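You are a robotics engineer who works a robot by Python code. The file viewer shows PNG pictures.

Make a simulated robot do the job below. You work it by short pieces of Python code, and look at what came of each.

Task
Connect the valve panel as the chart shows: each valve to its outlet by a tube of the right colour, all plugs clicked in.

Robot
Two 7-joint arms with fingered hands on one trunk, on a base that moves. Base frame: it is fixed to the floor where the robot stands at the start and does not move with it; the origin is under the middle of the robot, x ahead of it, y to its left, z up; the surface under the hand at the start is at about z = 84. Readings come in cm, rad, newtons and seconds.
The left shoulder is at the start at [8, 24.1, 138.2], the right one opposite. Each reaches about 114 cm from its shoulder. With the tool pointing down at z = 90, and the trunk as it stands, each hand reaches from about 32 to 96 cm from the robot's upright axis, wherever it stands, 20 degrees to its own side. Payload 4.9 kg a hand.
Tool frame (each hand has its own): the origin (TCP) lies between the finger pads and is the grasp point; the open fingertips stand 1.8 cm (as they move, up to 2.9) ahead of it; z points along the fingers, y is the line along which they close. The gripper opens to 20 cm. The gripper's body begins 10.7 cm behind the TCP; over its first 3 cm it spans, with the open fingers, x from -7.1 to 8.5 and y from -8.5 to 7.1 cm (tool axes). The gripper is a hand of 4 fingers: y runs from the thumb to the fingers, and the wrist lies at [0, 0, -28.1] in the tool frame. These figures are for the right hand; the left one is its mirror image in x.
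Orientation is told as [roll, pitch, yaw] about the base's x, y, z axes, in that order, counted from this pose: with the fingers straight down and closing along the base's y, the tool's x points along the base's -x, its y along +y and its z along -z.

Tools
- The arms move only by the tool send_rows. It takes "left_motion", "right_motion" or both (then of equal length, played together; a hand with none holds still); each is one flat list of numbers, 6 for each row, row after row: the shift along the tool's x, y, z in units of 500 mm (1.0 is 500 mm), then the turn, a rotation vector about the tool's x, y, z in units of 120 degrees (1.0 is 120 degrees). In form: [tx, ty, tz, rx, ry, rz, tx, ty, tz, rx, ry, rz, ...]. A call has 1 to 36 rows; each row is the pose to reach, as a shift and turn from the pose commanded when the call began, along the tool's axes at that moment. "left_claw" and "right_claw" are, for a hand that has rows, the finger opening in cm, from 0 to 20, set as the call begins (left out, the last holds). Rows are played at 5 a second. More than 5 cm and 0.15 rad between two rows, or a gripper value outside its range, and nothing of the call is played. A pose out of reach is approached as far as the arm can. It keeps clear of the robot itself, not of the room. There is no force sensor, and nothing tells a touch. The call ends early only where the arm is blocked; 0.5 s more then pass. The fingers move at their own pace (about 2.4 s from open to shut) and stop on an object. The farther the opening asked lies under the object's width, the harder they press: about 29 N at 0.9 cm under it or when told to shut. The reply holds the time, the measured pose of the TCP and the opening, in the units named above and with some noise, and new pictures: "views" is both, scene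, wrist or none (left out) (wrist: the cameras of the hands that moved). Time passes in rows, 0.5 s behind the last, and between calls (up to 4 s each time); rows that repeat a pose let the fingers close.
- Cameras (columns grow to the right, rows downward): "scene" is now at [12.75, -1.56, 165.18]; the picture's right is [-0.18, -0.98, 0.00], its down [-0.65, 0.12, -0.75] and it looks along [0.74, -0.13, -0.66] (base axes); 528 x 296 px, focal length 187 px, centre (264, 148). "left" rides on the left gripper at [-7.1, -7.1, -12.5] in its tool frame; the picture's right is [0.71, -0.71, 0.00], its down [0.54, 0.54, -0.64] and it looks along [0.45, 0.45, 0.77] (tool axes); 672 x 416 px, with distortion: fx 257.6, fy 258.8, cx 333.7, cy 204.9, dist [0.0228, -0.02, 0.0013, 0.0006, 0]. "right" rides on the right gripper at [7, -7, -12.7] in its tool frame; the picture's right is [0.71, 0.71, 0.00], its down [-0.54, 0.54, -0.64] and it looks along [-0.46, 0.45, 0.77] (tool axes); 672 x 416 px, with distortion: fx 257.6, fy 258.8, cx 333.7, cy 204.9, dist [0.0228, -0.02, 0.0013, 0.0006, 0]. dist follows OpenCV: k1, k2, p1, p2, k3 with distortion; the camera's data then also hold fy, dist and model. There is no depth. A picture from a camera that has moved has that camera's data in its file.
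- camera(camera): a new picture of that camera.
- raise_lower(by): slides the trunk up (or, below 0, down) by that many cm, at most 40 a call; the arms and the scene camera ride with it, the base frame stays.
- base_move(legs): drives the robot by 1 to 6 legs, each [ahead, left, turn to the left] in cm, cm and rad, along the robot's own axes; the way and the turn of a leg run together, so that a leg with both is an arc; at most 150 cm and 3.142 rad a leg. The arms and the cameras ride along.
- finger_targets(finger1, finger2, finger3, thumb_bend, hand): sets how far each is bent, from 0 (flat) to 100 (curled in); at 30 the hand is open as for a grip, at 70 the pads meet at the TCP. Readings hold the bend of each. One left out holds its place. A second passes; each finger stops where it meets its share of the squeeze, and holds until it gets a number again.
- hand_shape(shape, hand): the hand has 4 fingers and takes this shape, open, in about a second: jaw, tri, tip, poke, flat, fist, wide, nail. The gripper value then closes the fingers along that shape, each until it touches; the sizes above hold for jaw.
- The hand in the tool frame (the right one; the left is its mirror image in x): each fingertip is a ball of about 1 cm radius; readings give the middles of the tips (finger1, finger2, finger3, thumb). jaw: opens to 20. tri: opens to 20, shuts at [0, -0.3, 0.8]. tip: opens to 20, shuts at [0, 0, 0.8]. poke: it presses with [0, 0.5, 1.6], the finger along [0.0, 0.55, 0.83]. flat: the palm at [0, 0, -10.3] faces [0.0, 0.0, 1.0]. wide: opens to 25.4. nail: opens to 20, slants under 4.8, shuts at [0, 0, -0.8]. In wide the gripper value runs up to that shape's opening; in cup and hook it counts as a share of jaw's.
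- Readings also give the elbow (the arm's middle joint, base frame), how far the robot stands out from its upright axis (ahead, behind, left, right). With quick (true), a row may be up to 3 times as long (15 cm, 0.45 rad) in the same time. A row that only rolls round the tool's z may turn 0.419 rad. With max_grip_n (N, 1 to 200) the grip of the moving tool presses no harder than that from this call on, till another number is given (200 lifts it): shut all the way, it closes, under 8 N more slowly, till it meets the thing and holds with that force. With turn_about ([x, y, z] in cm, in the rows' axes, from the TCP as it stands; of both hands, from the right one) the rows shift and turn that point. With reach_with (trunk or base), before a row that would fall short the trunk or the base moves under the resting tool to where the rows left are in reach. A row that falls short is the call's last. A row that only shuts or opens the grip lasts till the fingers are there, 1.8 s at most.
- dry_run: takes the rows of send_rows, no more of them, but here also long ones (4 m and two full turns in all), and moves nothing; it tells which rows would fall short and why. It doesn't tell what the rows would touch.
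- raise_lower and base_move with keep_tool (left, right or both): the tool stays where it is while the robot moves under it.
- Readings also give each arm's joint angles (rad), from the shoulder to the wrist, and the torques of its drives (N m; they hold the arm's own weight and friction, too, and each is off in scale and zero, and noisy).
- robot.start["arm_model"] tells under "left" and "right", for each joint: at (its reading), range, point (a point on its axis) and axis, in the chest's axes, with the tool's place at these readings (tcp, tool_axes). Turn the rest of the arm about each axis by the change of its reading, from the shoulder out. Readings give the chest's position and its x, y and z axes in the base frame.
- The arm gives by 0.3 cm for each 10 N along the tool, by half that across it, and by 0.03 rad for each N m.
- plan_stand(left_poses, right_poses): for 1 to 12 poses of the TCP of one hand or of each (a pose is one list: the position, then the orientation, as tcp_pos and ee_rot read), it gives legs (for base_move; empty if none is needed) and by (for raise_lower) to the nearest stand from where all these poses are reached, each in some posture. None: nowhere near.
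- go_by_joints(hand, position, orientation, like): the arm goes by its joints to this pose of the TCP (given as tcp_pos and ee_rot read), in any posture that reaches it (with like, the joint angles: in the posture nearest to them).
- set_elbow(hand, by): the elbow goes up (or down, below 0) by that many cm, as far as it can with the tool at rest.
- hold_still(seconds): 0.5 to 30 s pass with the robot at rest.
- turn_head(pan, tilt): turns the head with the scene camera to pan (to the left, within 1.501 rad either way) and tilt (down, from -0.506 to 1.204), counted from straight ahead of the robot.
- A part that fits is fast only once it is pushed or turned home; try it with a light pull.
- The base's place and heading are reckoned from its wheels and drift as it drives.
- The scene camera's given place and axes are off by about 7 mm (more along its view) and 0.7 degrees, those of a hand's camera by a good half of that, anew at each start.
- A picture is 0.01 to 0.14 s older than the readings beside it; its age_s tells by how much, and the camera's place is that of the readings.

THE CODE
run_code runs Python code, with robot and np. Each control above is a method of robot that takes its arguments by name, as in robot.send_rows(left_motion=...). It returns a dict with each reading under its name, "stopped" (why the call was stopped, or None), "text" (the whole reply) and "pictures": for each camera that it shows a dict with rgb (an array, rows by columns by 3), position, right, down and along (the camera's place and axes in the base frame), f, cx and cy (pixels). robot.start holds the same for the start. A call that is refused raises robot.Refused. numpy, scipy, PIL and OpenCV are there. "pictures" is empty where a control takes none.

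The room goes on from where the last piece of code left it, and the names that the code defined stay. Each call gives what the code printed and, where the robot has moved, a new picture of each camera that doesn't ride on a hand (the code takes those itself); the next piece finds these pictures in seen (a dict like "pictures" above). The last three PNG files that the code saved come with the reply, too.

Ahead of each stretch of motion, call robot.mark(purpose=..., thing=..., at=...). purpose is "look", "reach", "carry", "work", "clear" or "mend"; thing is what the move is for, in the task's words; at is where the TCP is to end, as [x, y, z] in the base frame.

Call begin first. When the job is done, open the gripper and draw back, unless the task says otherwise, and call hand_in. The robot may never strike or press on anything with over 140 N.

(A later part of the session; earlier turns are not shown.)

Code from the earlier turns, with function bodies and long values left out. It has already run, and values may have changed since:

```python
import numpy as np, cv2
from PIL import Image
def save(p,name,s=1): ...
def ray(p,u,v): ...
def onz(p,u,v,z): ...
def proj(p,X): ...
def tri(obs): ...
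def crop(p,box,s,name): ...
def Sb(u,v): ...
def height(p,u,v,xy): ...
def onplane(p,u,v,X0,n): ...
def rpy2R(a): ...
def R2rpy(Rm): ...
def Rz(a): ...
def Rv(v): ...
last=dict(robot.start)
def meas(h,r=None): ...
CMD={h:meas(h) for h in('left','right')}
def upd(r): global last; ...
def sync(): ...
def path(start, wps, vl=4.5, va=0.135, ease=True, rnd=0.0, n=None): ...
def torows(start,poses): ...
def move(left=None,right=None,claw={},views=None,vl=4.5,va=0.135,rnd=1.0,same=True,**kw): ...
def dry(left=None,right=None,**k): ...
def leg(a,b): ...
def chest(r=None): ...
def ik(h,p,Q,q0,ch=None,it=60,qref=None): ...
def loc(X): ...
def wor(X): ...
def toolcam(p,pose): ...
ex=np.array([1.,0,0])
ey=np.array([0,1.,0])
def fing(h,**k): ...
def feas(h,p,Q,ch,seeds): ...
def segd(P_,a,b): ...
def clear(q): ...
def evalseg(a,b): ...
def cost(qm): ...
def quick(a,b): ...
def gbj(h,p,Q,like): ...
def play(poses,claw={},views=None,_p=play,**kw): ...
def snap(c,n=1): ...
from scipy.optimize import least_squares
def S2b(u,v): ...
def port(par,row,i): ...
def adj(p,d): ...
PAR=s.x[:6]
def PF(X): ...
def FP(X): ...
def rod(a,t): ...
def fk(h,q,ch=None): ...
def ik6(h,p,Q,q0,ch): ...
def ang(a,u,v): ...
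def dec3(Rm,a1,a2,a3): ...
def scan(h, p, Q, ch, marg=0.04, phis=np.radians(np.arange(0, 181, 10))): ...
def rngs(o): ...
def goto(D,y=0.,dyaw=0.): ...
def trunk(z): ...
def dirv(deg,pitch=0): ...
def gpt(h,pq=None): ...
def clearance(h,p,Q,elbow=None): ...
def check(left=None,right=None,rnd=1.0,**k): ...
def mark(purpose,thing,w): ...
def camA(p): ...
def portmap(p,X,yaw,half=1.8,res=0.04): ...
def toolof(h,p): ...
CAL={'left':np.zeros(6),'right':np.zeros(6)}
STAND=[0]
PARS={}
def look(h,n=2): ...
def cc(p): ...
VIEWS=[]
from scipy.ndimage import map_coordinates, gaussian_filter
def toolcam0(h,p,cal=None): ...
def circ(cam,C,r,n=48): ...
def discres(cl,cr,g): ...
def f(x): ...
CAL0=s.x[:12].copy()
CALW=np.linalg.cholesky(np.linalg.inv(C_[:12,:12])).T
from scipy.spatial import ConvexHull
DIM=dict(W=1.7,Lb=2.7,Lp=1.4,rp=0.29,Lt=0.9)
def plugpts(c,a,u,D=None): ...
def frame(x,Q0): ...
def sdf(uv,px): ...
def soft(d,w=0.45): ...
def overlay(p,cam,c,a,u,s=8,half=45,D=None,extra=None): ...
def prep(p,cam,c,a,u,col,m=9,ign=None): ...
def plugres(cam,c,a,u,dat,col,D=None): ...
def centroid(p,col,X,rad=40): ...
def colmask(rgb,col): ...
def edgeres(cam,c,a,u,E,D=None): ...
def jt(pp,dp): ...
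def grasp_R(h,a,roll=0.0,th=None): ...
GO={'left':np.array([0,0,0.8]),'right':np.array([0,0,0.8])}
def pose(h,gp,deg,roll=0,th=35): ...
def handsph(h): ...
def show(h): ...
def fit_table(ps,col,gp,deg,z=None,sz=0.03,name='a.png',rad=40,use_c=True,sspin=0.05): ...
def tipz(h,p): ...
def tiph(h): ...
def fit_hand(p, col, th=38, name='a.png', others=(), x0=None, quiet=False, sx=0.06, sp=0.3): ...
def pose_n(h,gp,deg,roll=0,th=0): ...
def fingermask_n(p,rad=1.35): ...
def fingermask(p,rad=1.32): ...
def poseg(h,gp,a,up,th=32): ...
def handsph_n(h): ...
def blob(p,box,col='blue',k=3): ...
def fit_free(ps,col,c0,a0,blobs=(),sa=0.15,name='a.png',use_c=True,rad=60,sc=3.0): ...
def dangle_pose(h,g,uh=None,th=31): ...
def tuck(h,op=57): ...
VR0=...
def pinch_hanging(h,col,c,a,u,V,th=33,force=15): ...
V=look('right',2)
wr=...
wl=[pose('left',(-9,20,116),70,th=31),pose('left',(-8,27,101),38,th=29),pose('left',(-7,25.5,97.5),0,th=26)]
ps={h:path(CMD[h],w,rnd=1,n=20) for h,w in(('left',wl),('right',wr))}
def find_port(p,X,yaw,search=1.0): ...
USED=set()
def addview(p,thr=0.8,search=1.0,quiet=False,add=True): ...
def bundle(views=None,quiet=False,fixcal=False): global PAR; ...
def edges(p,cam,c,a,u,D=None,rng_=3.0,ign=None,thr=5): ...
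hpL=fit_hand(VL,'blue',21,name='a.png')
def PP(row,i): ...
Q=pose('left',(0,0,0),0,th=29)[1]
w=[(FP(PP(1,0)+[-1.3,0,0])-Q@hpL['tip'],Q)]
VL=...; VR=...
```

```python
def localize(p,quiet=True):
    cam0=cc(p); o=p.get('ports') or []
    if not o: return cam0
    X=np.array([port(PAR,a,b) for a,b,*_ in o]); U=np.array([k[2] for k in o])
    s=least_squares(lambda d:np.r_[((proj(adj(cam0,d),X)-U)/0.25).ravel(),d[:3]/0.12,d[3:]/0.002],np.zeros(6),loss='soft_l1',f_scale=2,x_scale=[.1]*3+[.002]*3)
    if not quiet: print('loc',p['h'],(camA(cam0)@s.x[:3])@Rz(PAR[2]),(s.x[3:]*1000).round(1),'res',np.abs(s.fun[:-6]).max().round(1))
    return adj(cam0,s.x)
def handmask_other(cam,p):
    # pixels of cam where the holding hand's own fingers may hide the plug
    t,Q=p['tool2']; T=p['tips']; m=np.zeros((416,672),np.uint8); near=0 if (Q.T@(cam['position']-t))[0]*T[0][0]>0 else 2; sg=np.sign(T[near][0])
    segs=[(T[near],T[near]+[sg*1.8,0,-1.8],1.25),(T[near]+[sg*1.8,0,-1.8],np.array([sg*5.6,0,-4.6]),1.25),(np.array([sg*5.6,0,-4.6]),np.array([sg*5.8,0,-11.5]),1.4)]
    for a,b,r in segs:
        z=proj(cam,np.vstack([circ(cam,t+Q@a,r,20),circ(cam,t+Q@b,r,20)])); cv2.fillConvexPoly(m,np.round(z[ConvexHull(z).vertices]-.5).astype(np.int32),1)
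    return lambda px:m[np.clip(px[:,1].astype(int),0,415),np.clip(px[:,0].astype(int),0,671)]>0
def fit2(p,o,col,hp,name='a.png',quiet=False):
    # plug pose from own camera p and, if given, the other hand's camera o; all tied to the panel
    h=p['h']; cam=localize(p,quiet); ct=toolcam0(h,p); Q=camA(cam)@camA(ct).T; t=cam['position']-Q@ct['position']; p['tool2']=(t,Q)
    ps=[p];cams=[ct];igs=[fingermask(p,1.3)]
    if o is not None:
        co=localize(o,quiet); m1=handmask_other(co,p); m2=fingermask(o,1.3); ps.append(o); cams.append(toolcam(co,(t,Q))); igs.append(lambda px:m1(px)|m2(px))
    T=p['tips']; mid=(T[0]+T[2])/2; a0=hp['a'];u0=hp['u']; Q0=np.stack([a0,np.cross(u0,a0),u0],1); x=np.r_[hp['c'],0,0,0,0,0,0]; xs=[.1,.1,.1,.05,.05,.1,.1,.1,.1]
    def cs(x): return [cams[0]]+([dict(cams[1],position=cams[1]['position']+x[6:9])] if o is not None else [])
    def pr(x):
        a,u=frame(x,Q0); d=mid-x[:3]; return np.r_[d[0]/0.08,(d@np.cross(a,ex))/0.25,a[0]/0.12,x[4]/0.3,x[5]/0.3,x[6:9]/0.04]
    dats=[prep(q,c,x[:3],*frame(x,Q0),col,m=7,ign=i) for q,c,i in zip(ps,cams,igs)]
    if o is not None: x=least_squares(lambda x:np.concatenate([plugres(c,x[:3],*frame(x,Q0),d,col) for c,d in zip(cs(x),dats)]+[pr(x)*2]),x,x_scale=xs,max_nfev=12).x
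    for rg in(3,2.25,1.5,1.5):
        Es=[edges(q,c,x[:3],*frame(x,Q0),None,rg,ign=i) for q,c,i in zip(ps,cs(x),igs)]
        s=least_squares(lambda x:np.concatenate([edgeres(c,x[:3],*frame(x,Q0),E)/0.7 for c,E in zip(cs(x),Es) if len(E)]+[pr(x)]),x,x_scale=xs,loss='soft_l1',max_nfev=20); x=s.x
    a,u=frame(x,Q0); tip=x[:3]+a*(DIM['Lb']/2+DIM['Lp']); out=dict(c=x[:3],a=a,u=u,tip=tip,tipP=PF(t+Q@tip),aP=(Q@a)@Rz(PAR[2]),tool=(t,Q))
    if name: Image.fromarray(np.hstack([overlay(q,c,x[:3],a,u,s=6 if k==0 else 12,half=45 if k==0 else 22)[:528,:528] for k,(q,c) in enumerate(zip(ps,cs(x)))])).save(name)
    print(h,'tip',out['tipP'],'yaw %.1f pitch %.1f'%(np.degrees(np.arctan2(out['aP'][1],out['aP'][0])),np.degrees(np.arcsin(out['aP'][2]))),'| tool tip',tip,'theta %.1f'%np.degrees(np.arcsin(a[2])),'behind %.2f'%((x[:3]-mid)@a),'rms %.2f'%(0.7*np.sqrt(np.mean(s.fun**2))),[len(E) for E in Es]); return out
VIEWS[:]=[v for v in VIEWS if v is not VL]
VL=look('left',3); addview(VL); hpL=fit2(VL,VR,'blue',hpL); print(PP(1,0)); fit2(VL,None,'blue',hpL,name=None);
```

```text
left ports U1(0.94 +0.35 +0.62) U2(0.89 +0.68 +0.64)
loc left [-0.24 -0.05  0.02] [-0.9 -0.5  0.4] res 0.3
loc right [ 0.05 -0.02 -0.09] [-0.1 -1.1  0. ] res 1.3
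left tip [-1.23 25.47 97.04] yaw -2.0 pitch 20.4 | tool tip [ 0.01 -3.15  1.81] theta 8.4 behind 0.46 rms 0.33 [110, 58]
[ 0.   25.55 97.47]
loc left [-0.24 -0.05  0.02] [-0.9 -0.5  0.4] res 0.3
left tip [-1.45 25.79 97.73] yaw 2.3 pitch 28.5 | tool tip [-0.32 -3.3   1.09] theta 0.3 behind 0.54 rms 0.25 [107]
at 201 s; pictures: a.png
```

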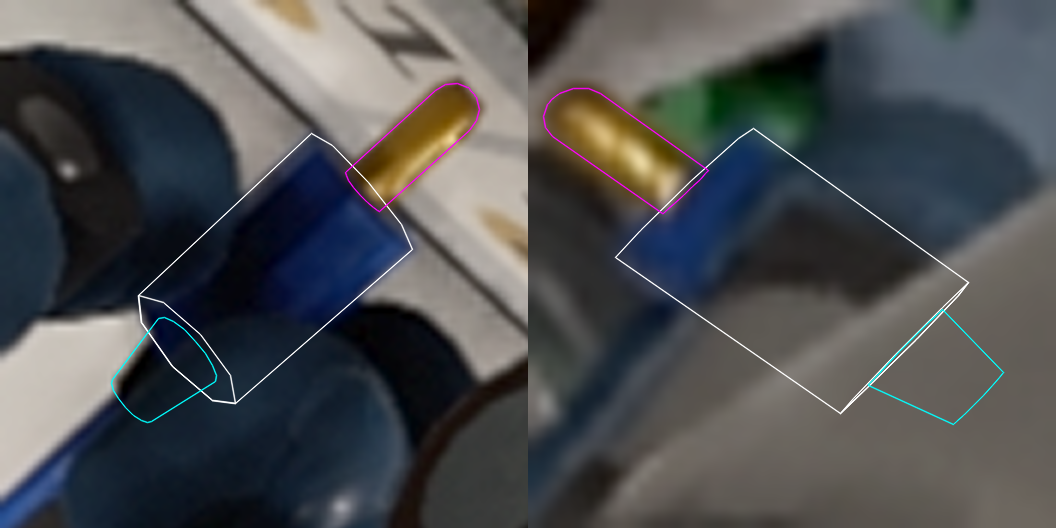

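```python
def rel(h,d): p,Q=CMD[h]; return (p+Rz(PAR[2])@np.array(d,float),Q)
def both(h,col,hp,name='a.png',n=2):
    oh='right' if h=='left' else 'left'; V=look(h,n); O=look(oh,n); addview(V,quiet=True,add=False); addview(O,quiet=True,add=False); return fit2(V,O,col,hp,name=name,quiet=True),V,O
def pair(V,O,X,name='b.png',s=10,half=(45,28)):
    ims=[]
    for p,hf in zip((V,O),half):
        uv=proj(cc(p),FP(X))[0].astype(int); x0,y0=int(np.clip(uv[0]-hf,0,672-2*hf)),int(np.clip(uv[1]-hf,0,416-2*hf))
        im=(255*(p['rgb'][y0:y0+2*hf,x0:x0+2*hf]/255.)**0.7).astype(np.uint8); ims.append(cv2.resize(im,(600,600),interpolation=cv2.INTER_CUBIC))
    Image.fromarray(np.hstack(ims)).save(name)
d=PP(1,0)+[0,0,0.09]-hpL['tipP']; w=[rel('left',[d[0]-0.45,d[1],d[2]]),rel('left',[d[0]+0.3,d[1],d[2]])]
check(left=w); mark('work','blue tube, plug into V1',w); play({'left':[w[0],w[0],rel('left',[d[0]-0.1,d[1],d[2]]),w[1]]}); print(last['left_fingertips'])
VL=look('left',2);VR=look('right',2); pair(VL,VR,PP(1,0)+[-1,0,0])
```

```text
left 1 rows {'panel': 1.6, 'valves': 3.8} unreach [] end [ 30 120]
hands gap 12.4 max grip dist 27.4
[[-1.68, 0.0, 1.25], [0.0, -0.48, -1.58], [1.4, 0.06, 1.08], [-0.01, 3.33, -5.25]]
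at 202 s; pictures: scene, b.png
```

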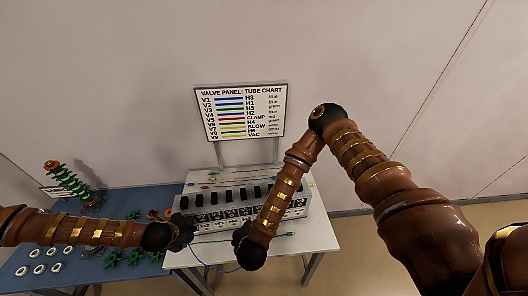

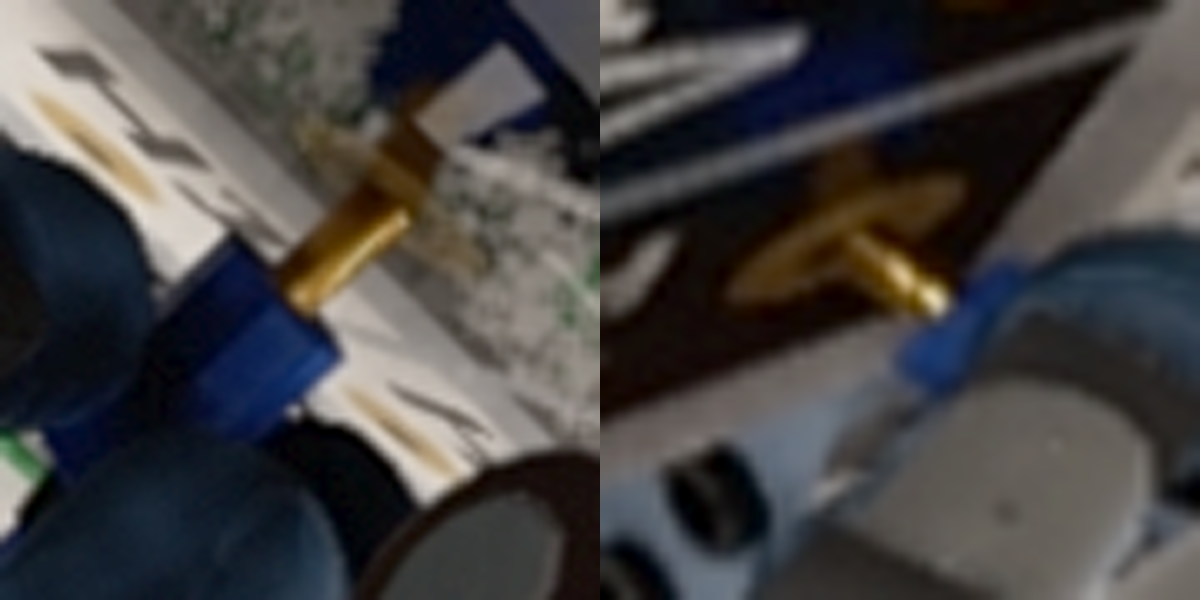

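```python
def relrot(h,d,dth=0,base=None):
    p,Q=base or CMD[h]; T=np.array(last[h+'_fingertips']); m=(T[0]+T[2])/2; Q2=Rv(Rz(PAR[2])@ey*np.radians(-dth))@Q
    return (p+Q@m-Q2@m+Rz(PAR[2])@np.array(d,float),Q2)
print((relrot('left',[0,0,0],4)[1][:,2])@Rz(PAR[2]),CMD['left'][1][:,2]@Rz(PAR[2]))
w=[relrot('left',[0.03,0.03,0.4],1.5),relrot('left',[0.08,0.06,0.8],3),relrot('left',[0.2,0.1,1.08],4),relrot('left',[0.4,0.1,1.08],4)]
check(left=w); play({'left':w}); print(last['left_fingertips'],gpt('left'),gpt('left',CMD['left']))
VL=look('left',2);VR=look('right',2); pair(VL,VR,PP(1,0)+[-1,0,0])
```

```text
[ 0.54  0.   -0.84] [ 0.48  0.   -0.87]
left 1 rows {'panel': 1.5, 'valves': 3.8} unreach [] end [ 30 120]
hands gap 12.5 max grip dist 27.6
[[-1.62, 0.03, 1.16], [0.0, -0.48, -1.58], [1.32, 0.1, 0.93], [-0.01, 3.33, -5.25]] [-2.43 25.64 98.02] [-2.52 25.57 98.03]
at 204 s; pictures: scene, b.png
```

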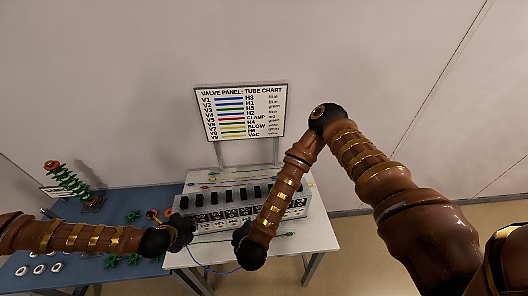

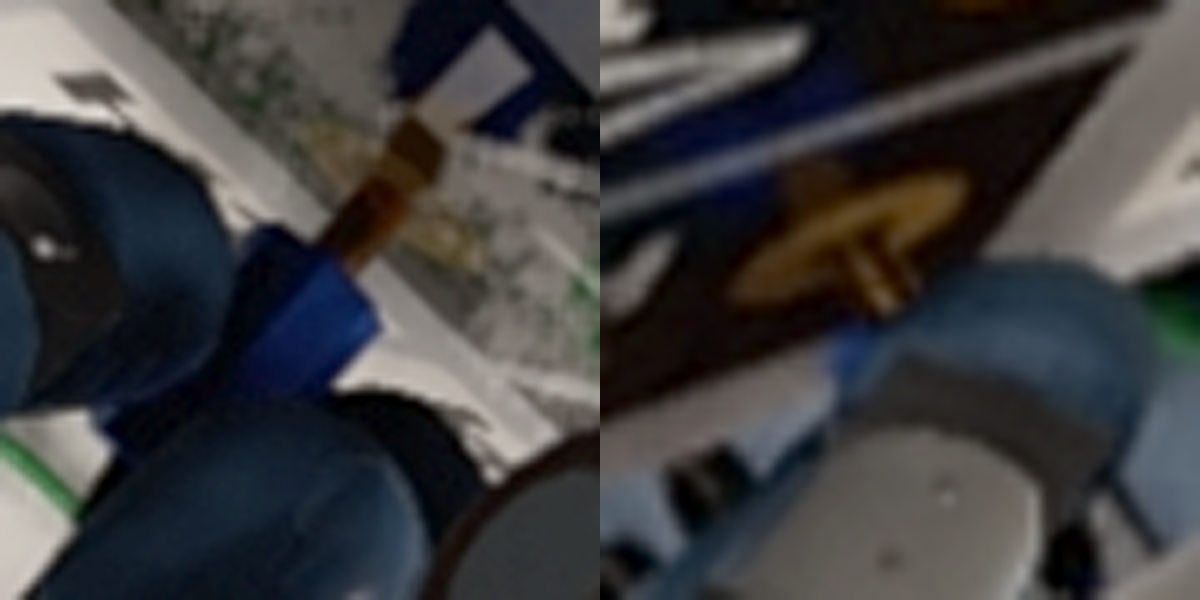

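```python
w=[rel('left',[x,0,-0.12*min(1,x/0.5)]) for x in(0.25,0.5,0.75,1.0,1.2,1.2)]
check(left=w); play({'left':w}); print(last['left_fingertips'],gpt('left'),gpt('left',CMD['left']),last['left_joint torques'])
VL=look('left',2);VR=look('right',2); pair(VL,VR,PP(1,0)+[-1,0,0]); print(gpt('left',VL['tool']))
```

```text
left 1 rows {'panel': 0.3, 'valves': 2.6} unreach [] end [ 30 120]
hands gap 13.0 max grip dist 27.9
[[-1.61, 0.14, 1.24], [0.0, -0.48, -1.58], [1.23, 0.17, 1.01], [-0.01, 3.33, -5.25]] [-1.34 25.6  97.99] [-1.32 25.57 97.91] [-0.33, 28.1, 6.23, 2.82, -1.11, -0.59, -0.17]
[-1.3  25.61 97.96]
at 206 s; pictures: scene, b.png
```

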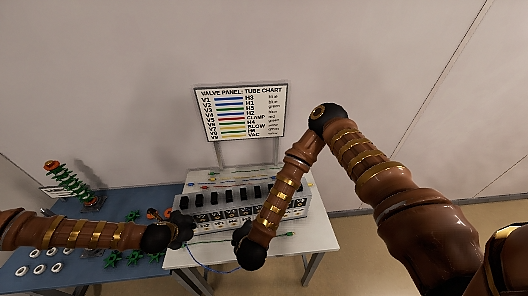

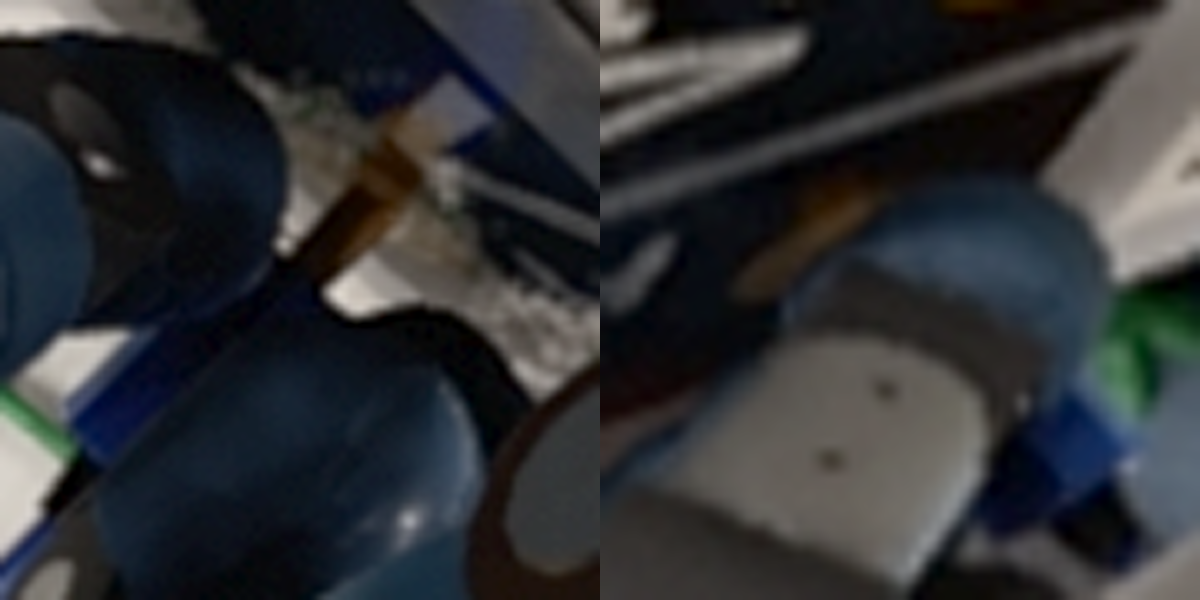

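```python
VL=look('left',4);VR=look('right',4); addview(VL,add=False); addview(VR,add=False)
def cropg(p,box,s,name,g=0.6):
    im=(255*(p['rgb']/255.)**g).astype(np.uint8); crop(im,box,s,name)
cropg(VL,(290,105,420,215),8,'a.png'); cropg(VR,(100,225,170,290),14,'b.png')
co=localize(VR); print('right cam',PF(co['position']))
def marks(cam,box,s,name,pts):
    im=np.array(Image.open(name)); 
    for X in pts:
        uv=(proj(cam,FP(X))[0]-box[:2])*s; cv2.circle(im,(int(uv[0]),int(uv[1])),4,(255,0,0),-1)
    Image.fromarray(im).save(name)
pts=[PP(1,0)+[-k,0,0] for k in(0,1,2,3,4)]
marks(co,np.array([100,225]),14,'b.png',pts); cl=dict(cc(VL)); cl['position']=cl['position']+Rz(PAR[2])@[-0.24,-0.05,0.02]; marks(cl,np.array([290,105]),8,'a.png',pts)
```

```text
left ports 
right ports L4(0.81 +0.06 -0.04) L5(0.88 +0.04 -0.04) L6(0.92 +0.01 -0.03) U2(0.80 +0.14 -0.01) U4(0.90 +0.06 +0.04) U5(0.93 +0.05 +0.01)
right cam [-11.66  -7.73 113.26]
at 206 s; pictures: b.png, a.png
```

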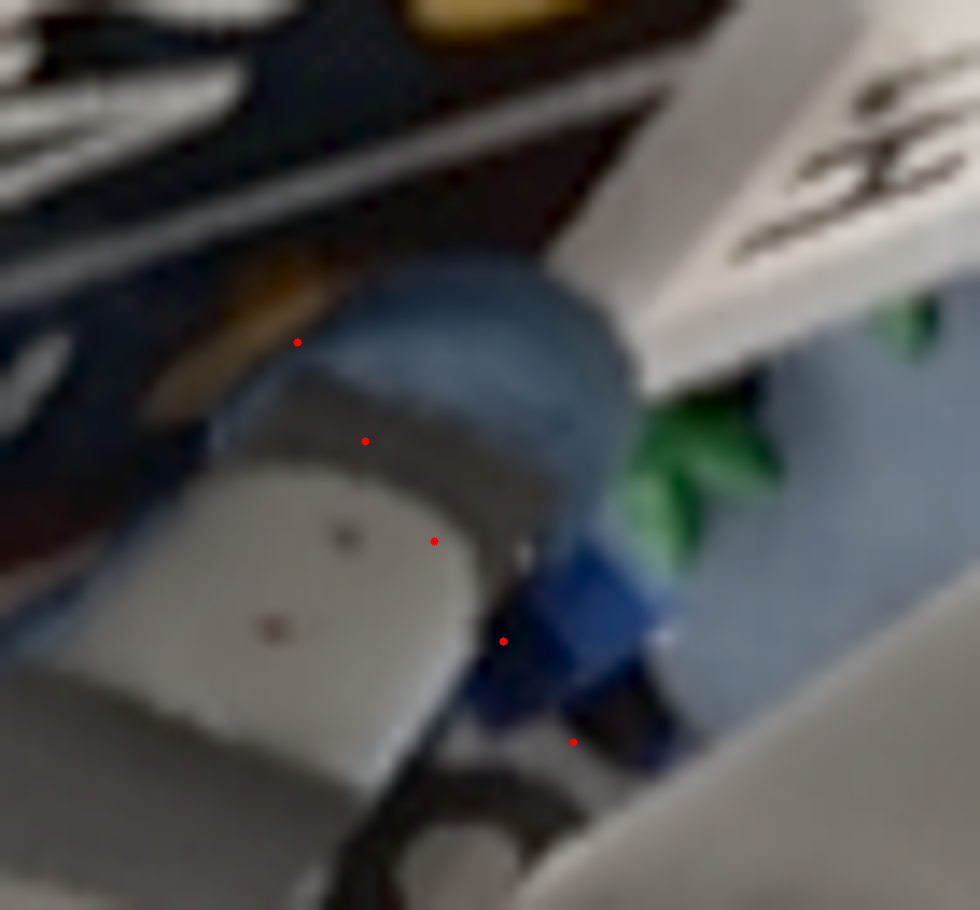

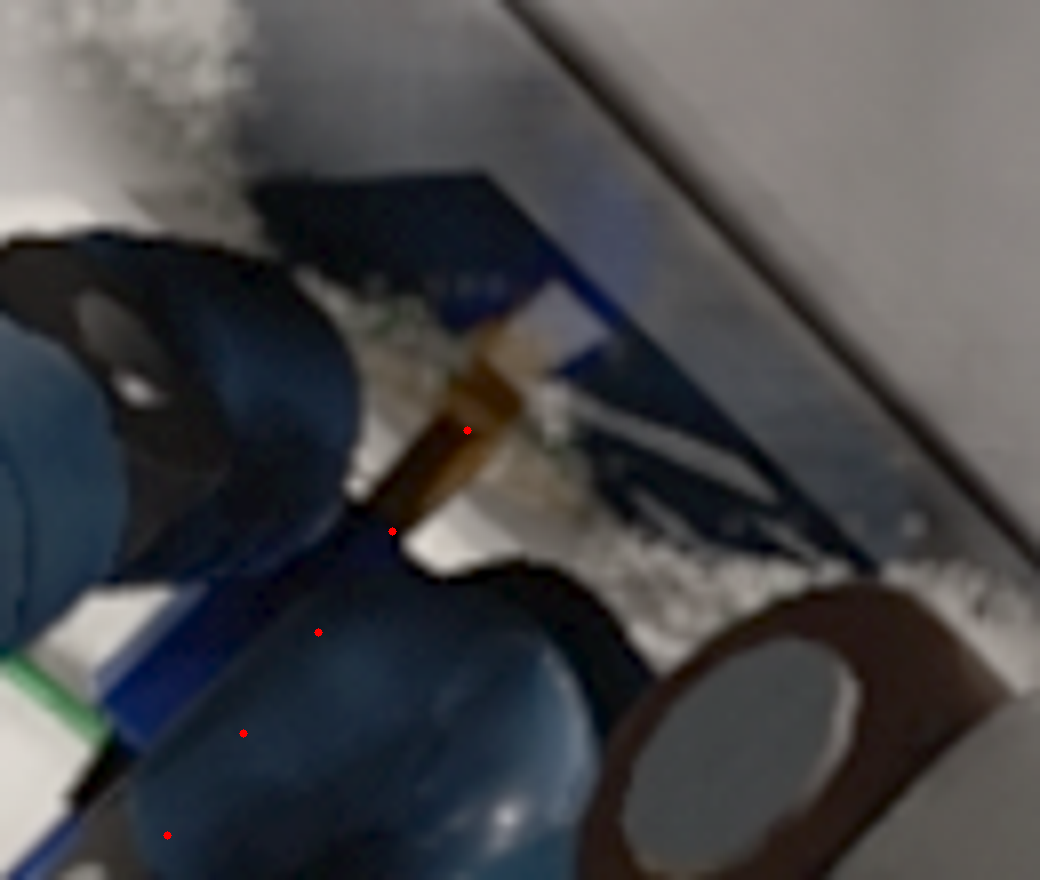

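```python
robot.mark(purpose="work",thing="blue tube, plug in V1 (move the fingers behind it)",at=[float(x) for x in FP([-4.6,25.5,97])])
fing('left',finger1=64.5,finger3=64.5)
VL=look('left',1);VR=look('right',1); pair(VL,VR,PP(1,0)+[-2,0,0],name='a.png',half=(60,35))
w=[rel('left',[-1.2,0,-0.3]),rel('left',[-2.4,0,-0.6]),rel('left',[-3.3,0,-0.9])]; play({'left':w})
VL=look('left',2);VR=look('right',2); pair(VL,VR,PP(1,0)+[-2,0,0],half=(60,35)); print(gpt('left',VL['tool']),last['left_fingertips'])
```

```text
left [63.0, 80.0, 64.0, 100.0] [[-2.31, 0.05, 1.18], [0.05, -0.37, -1.44], [2.43, 0.12, 1.03], [0.03, 3.38, -5.26]] 6.11
[-4.42 25.51 96.91] [[-2.53, -0.01, 0.85], [0.06, -0.52, -1.52], [2.51, -0.05, 0.88], [0.07, 3.27, -5.4]]
at 209 s; pictures: scene, a.png, b.png
```

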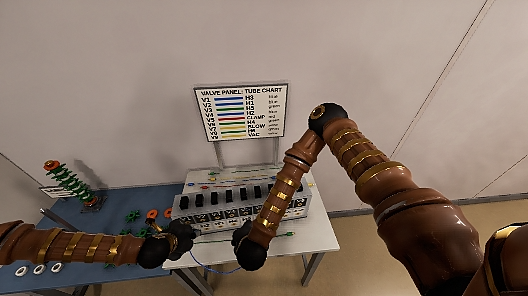

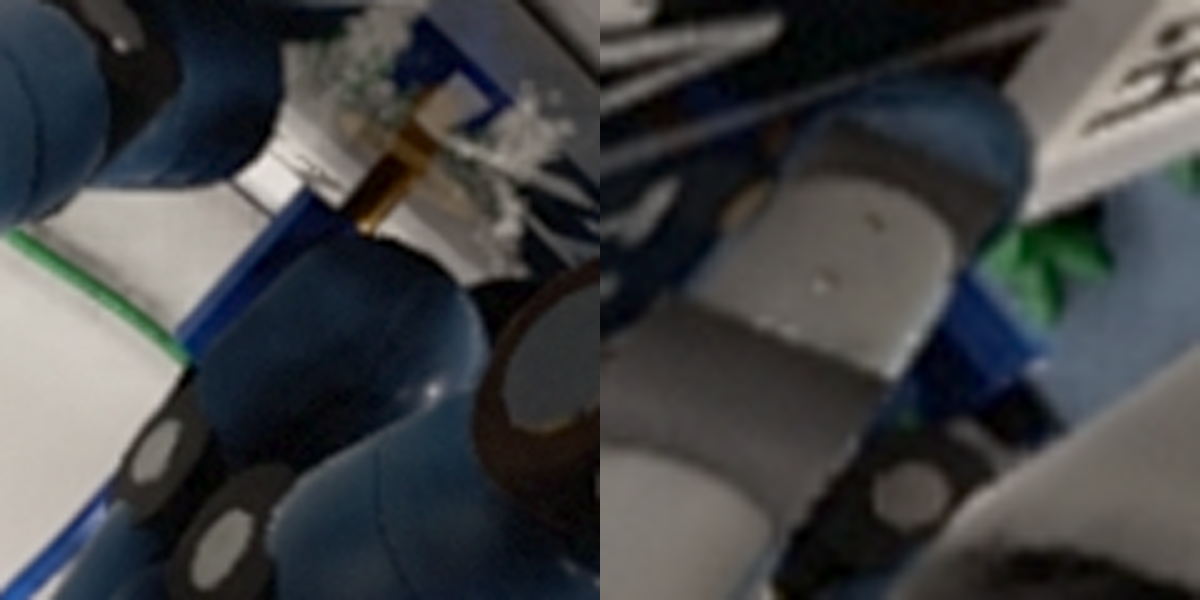

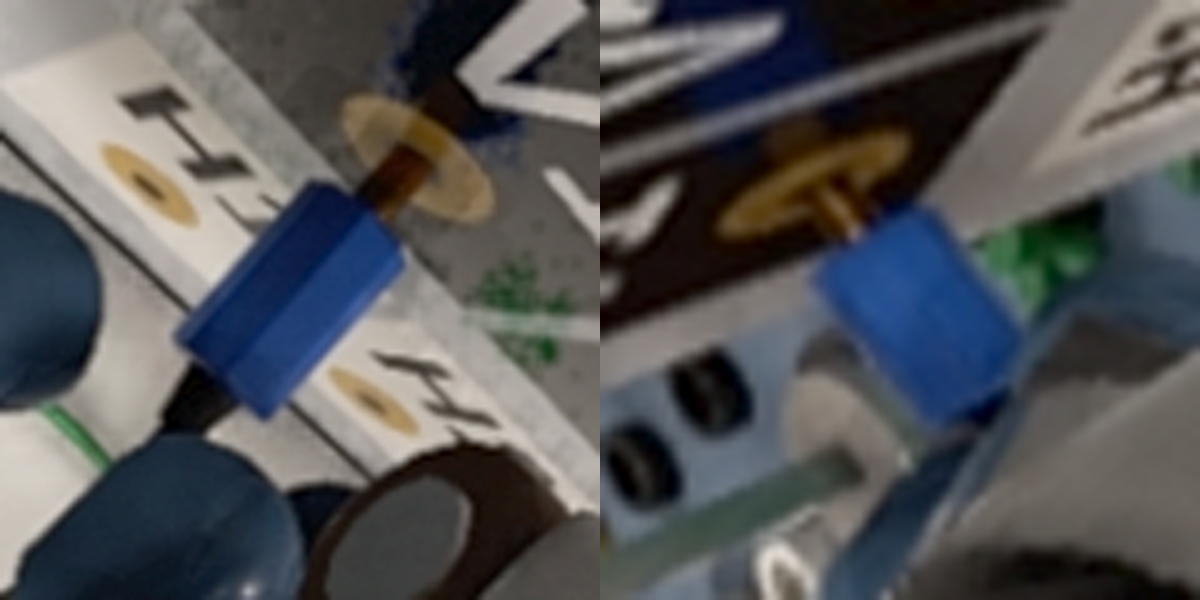

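```python
def fit_in(ps,col,row,i,gap=0.9,name='a.png',pitch=5,quiet=False):
    for p in ps:
        if 'ports' not in p: addview(p,quiet=True,add=False)
    cams=[localize(p) for p in ps]; H=FP(PP(row,i)); Q0=Rz(PAR[2]); hold=ps[0]; hold['tool2']=hold['tool']; igs=[fingermask(ps[0],1.3)]
    for p,c in zip(ps[1:],cams[1:]):
        m1=handmask_other(c,hold); m2=fingermask(p,1.3); igs.append(lambda px,m1=m1,m2=m2:m1(px)|m2(px))
    # x: gap, 0,0, yaw, pitch, spin, then a shift for each camera
    def geo(x):
        a,u=frame(x,Q0); return H-a*(x[0]+DIM['Lb']/2)+Q0@[0,x[1],x[2]],a,u,dict(DIM,Lp=max(x[0],0.02)+DIM['rp'])
    def cs(x): return [dict(c,position=c['position']+x[6+3*k:9+3*k]) for k,c in enumerate(cams)]
    sg=[0.04 if len(p['ports'])>=2 else 0.15 for p in ps]
    pr=lambda x:np.r_[(x[0]-gap)/0.8,x[1:3]/0.04,x[3]/0.1,(x[4]-np.radians(pitch))/0.12,(x[5]-sp0)/0.4,x[6:]/np.repeat(sg,3)]
    xs=[.1,.1,.1,.05,.05,.1]+[.1]*3*len(ps); best=None
    def bres(c,g,d):
        px,mb,mp,dark=d; b,pn,bt=[proj(c,z) for z in plugpts(*g)]; w=1-soft(sdf(bt,px)-1.5); w=w*(1-soft(sdf(pn,px)-1)) if col=='yellow' else w
        return (soft(sdf(b,px))-mb)*w
    for sp0 in(0,np.pi/8):
        x=np.r_[gap,0,0,0,np.radians(pitch),sp0,np.zeros(3*len(ps))]
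        dats=[prep(p,c,*geo(x)[:3],col,m=8,ign=ig) for p,c,ig in zip(ps,cams,igs)]
        x=least_squares(lambda x:np.concatenate([bres(c,geo(x),d) for c,d in zip(cs(x),dats)]+[pr(x)*2]),x,x_scale=xs,max_nfev=12).x
        for rg in(2.25,1.5):
            Es=[edges(p,c,*geo(x),rg,ign=ig) for p,c,ig in zip(ps,cs(x),igs)]; Es=[E[E[:,0]==0] for E in Es]
            s=least_squares(lambda x:np.concatenate([edgeres(c,*geo(x)[:3],E,geo(x)[3])/0.7 for c,E in zip(cs(x),Es) if len(E)]+[pr(x)]),x,x_scale=xs,loss='soft_l1',max_nfev=20); x=s.x
        if best is None or s.cost/len(s.fun)<best.cost/len(best.fun): best=s
    x=best.x; c,a,u,D=geo(x)
    if name: Image.fromarray(np.hstack([overlay(p,cm,c,a,u,D=D,s=6 if k==0 else 10,half=45 if k==0 else 27) for k,(p,cm) in enumerate(zip(ps,cs(x)))])).save(name)
    cam=cs(x)[0]; ct=toolcam0(hold['h'],hold); Q=camA(cam)@camA(ct).T; t=cam['position']-Q@ct['position']
    out=dict(gap=x[0],c=PF(c),a=a@Q0,rear=PF(c-a*DIM['Lb']/2),tool=(t,Q),gp=PF(t+Q@GO[hold['h']]))
    if not quiet: print('gap %.2f yaw %.1f pitch %.1f'%(x[0],np.degrees(x[3]),np.degrees(x[4])),'rear',out['rear'],'grip pt',out['gp'],'rms %.2f'%(0.7*np.sqrt(np.mean(best.fun**2))),[len(E) for E in Es],'shift',x[6:9]@Q0)
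    return out
fi=fit_in([VL,VR],'blue',1,0)
```

```text
gap 1.01 yaw -3.0 pitch 6.4 rear [-3.48 25.73 97.07] grip pt [-4.59 25.59 96.84] rms 0.24 [84, 38] shift [-0.01  0.07  0.01]
at 209 s; pictures: a.png
```

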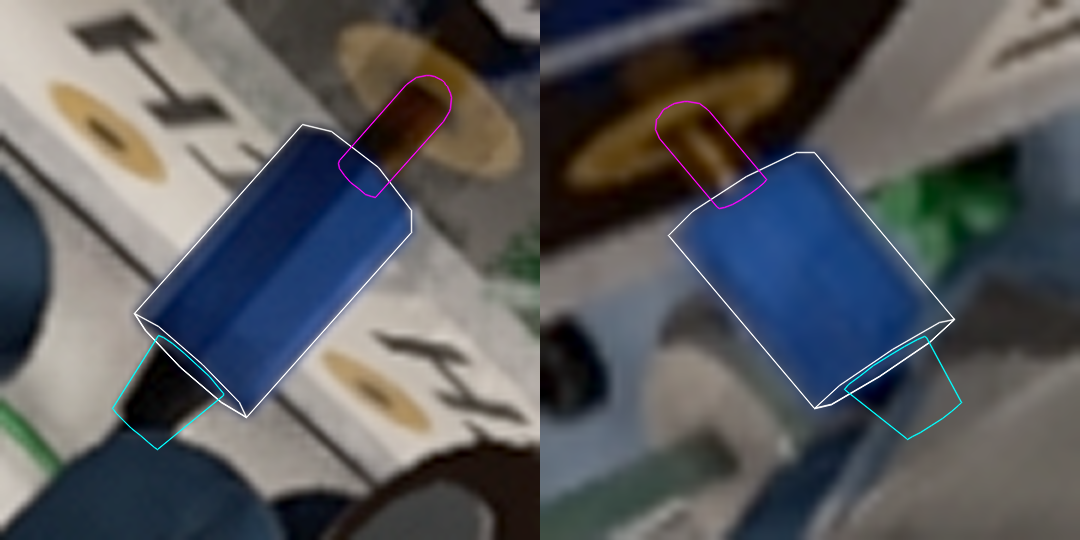

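```python
import inspect, time
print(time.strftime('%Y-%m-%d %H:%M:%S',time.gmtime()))
names=['move','play','check','mark','pose','poseg','pose_n','dangle_pose','dirv','rel','relrot','gpt','show','fing','tuck','goto','trunk','gbj','look','snap','save','crop','cropg','pair','localize','fit_table','fit_free','fit_hand','fit2','both','fit_in','pinch_hanging','tiph','addview','bundle','PP','PF','FP']
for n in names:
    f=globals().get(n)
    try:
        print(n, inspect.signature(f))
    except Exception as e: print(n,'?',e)
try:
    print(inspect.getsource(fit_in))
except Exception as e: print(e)
print({k:(np.round(v,2) if not isinstance(v,dict) else '..') for k,v in fi.items()})
V=look('left');O=look('right')
print(V['tips'])
```

```text
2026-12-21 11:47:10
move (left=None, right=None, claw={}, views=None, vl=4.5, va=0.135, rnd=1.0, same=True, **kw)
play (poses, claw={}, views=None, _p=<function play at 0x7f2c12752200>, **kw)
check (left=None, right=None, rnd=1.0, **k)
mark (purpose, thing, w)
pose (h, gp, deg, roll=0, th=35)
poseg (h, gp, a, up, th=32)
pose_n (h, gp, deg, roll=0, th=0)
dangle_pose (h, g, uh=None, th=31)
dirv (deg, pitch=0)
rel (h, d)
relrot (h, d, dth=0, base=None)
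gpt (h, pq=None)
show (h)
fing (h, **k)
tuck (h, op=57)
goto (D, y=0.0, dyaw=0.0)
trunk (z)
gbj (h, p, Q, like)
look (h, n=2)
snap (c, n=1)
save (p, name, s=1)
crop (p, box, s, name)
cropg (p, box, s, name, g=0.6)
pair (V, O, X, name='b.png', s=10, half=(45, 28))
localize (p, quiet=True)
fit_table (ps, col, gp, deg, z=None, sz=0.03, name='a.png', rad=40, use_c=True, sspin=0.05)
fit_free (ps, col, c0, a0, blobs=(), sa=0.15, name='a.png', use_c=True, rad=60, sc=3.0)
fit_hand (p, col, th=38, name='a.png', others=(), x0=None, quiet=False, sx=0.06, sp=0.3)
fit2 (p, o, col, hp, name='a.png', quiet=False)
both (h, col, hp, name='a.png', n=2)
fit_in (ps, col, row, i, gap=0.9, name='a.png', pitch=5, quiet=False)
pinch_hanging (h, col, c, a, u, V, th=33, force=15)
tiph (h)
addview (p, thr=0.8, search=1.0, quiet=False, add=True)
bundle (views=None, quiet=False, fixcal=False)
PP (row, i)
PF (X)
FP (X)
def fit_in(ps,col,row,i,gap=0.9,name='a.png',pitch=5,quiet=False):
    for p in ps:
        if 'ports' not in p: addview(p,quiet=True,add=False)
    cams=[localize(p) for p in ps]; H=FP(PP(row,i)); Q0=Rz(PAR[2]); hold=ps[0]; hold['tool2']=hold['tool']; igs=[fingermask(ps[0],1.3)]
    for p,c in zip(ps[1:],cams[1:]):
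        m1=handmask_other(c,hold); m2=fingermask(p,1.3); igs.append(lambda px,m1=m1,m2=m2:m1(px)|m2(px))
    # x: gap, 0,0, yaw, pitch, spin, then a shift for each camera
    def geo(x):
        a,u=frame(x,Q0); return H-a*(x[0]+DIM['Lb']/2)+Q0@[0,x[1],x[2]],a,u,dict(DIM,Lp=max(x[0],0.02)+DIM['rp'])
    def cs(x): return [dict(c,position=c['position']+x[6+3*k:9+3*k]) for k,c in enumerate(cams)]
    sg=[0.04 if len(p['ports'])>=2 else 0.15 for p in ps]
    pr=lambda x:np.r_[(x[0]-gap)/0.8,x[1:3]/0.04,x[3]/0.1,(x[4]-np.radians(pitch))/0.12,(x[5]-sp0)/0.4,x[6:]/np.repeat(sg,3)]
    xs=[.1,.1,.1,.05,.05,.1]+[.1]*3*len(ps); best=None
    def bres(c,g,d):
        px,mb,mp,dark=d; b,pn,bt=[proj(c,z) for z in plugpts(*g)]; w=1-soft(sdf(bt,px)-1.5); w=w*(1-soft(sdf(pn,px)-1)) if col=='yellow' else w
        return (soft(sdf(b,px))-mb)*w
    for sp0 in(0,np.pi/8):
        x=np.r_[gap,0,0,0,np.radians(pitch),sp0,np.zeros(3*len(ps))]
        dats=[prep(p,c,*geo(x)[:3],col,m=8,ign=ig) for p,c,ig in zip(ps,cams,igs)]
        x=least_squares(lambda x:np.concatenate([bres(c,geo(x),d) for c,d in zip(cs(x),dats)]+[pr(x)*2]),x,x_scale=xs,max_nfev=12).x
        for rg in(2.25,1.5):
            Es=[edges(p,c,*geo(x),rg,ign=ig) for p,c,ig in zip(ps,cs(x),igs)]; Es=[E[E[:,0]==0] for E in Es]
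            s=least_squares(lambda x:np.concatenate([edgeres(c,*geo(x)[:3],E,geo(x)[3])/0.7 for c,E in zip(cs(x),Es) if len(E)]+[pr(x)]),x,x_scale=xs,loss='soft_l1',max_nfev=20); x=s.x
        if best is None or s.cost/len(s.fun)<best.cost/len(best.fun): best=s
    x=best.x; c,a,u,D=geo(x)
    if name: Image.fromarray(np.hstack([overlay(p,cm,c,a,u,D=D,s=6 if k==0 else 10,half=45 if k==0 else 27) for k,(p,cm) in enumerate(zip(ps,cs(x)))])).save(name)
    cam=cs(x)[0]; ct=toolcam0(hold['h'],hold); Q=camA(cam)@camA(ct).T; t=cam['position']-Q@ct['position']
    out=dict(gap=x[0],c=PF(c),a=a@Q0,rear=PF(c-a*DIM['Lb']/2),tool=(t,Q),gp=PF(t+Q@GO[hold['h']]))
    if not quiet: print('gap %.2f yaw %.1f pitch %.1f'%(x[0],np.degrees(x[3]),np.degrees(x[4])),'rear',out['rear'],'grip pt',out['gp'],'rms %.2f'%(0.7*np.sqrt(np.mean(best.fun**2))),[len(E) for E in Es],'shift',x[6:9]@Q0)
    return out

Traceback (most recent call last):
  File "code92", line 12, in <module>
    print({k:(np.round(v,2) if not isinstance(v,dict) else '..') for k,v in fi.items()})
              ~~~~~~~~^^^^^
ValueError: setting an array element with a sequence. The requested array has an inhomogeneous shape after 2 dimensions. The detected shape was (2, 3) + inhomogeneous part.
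at 209 s; pictures: none, as the robot has not moved
```

```python
V=look('left');O=look('right'); print(V['tips'])
save(V,'a.png',2); save(O,'b.png',2); save(snap('scene'),'c.png',2)
```

```text
[[-2.53 -0.01  0.85]
 [ 0.06 -0.52 -1.52]
 [ 2.51 -0.05  0.88]
 [ 0.07  3.27 -5.4 ]]
at 209 s; pictures: a.png, b.png, c.png
```

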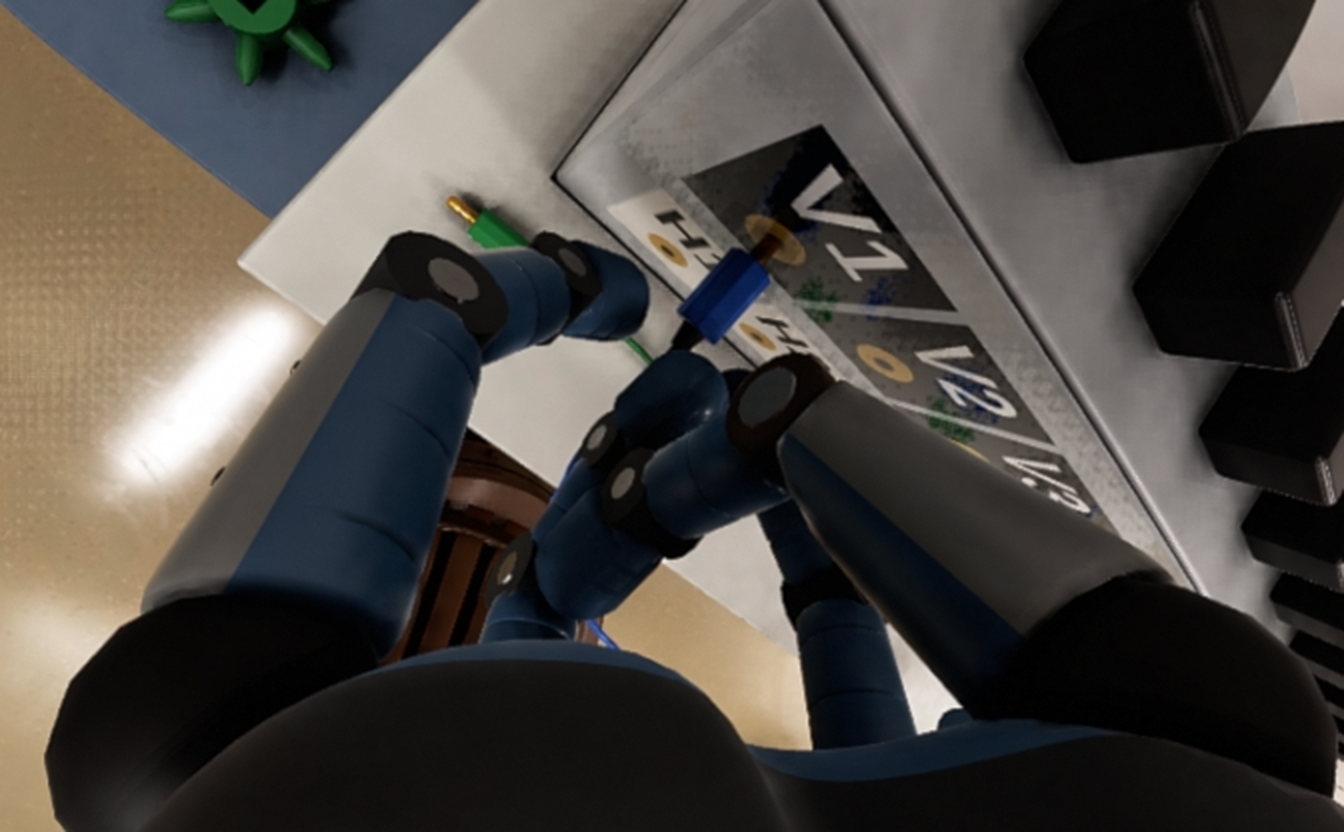

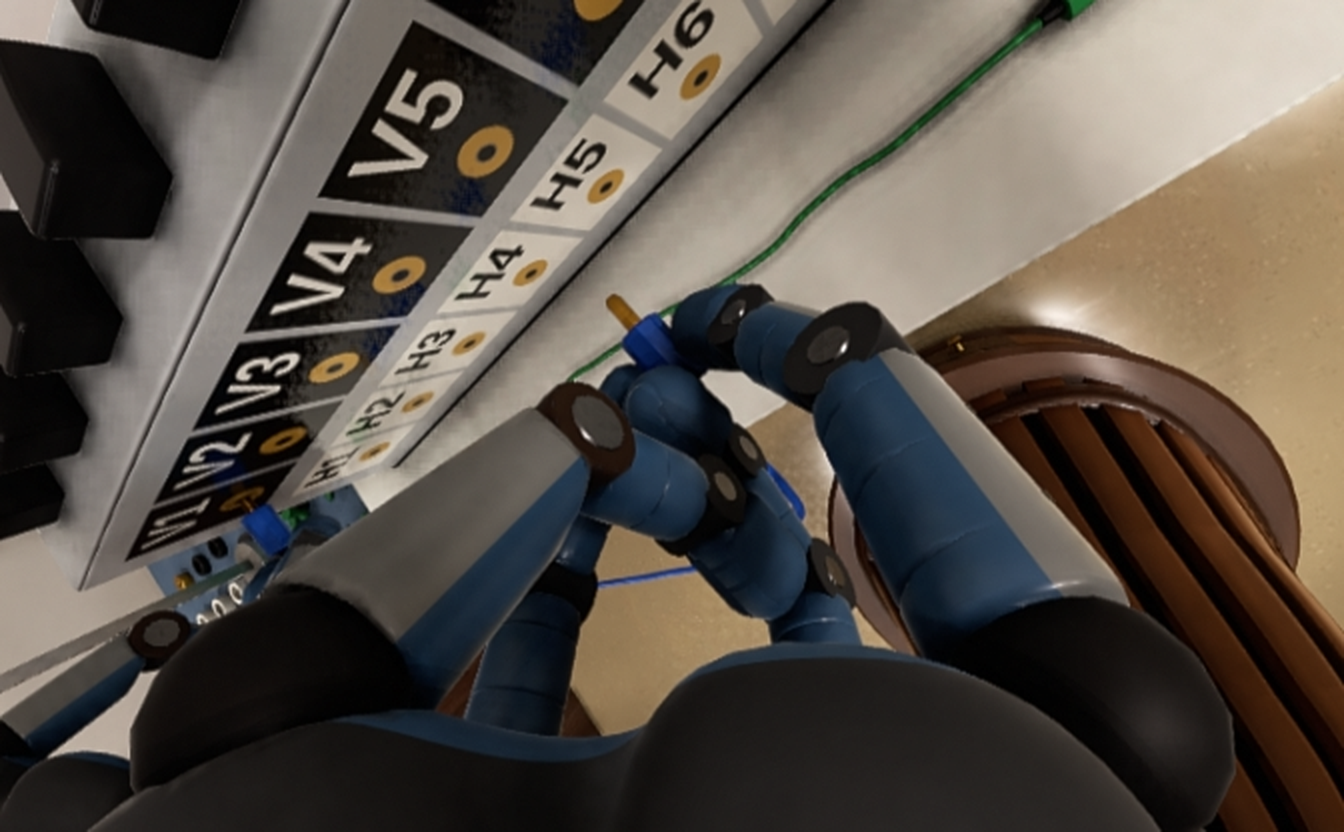

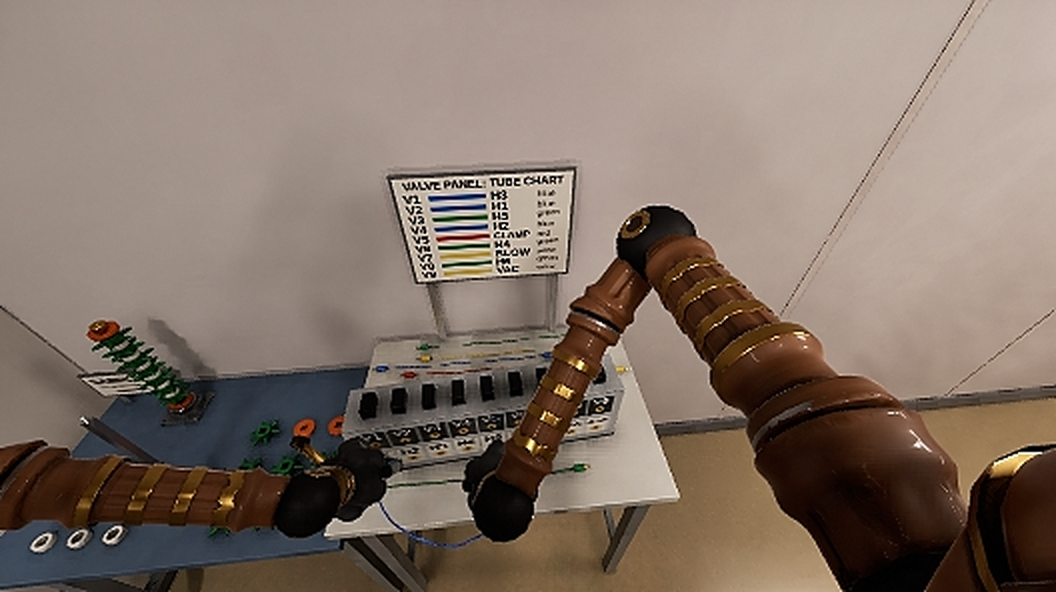

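```python
fi=fit_in([V,O],'blue',1,0,gap=1.0)
g=fi['rear']-fi['a']*0.95; d=g-fi['gp']; print(g,d)
w=[rel('left',d)]; mark('work','blue tube, plug in V1',[rel('left',d+[1.4,0,0.4])]); move(left=w)
fing('left',finger1=70,finger3=70); r=upd(robot.hold_still(seconds=0.6)); print(r['left_fingertips'],r['left_bend'])
V=look('left');O=look('right'); fi=fit_in([V,O],'blue',1,0,gap=1.0); pair(V,O,[-2.5,25.5,97.3])
```

```text
gap 1.02 yaw -2.9 pitch 6.5 rear [-3.5  25.72 97.06] grip pt [-4.61 25.59 96.82] rms 0.23 [79, 39] shift [-0.03  0.06 -0.  ]
[-4.44 25.77 96.95] [0.17 0.18 0.13]
left [69.0, 81.0, 69.0, 100.0] [[-1.25, 0.03, 0.79], [0.0, -0.53, -1.55], [1.13, 0.04, 0.99], [-0.02, 3.25, -5.23]] 5.54
[[-1.04, -0.04, 0.85], [-0.03, -0.51, -1.5], [1.09, 0.01, 0.9], [0.04, 3.33, -5.46]] [69.0, 81.0, 69.0, 100.0]
gap 1.01 yaw -2.8 pitch 6.6 rear [-3.48 25.72 97.06] grip pt [-4.43 25.73 96.93] rms 0.24 [74, 37] shift [ 0.05 -0.03 -0.08]
at 212 s; pictures: scene, a.png, b.png
```

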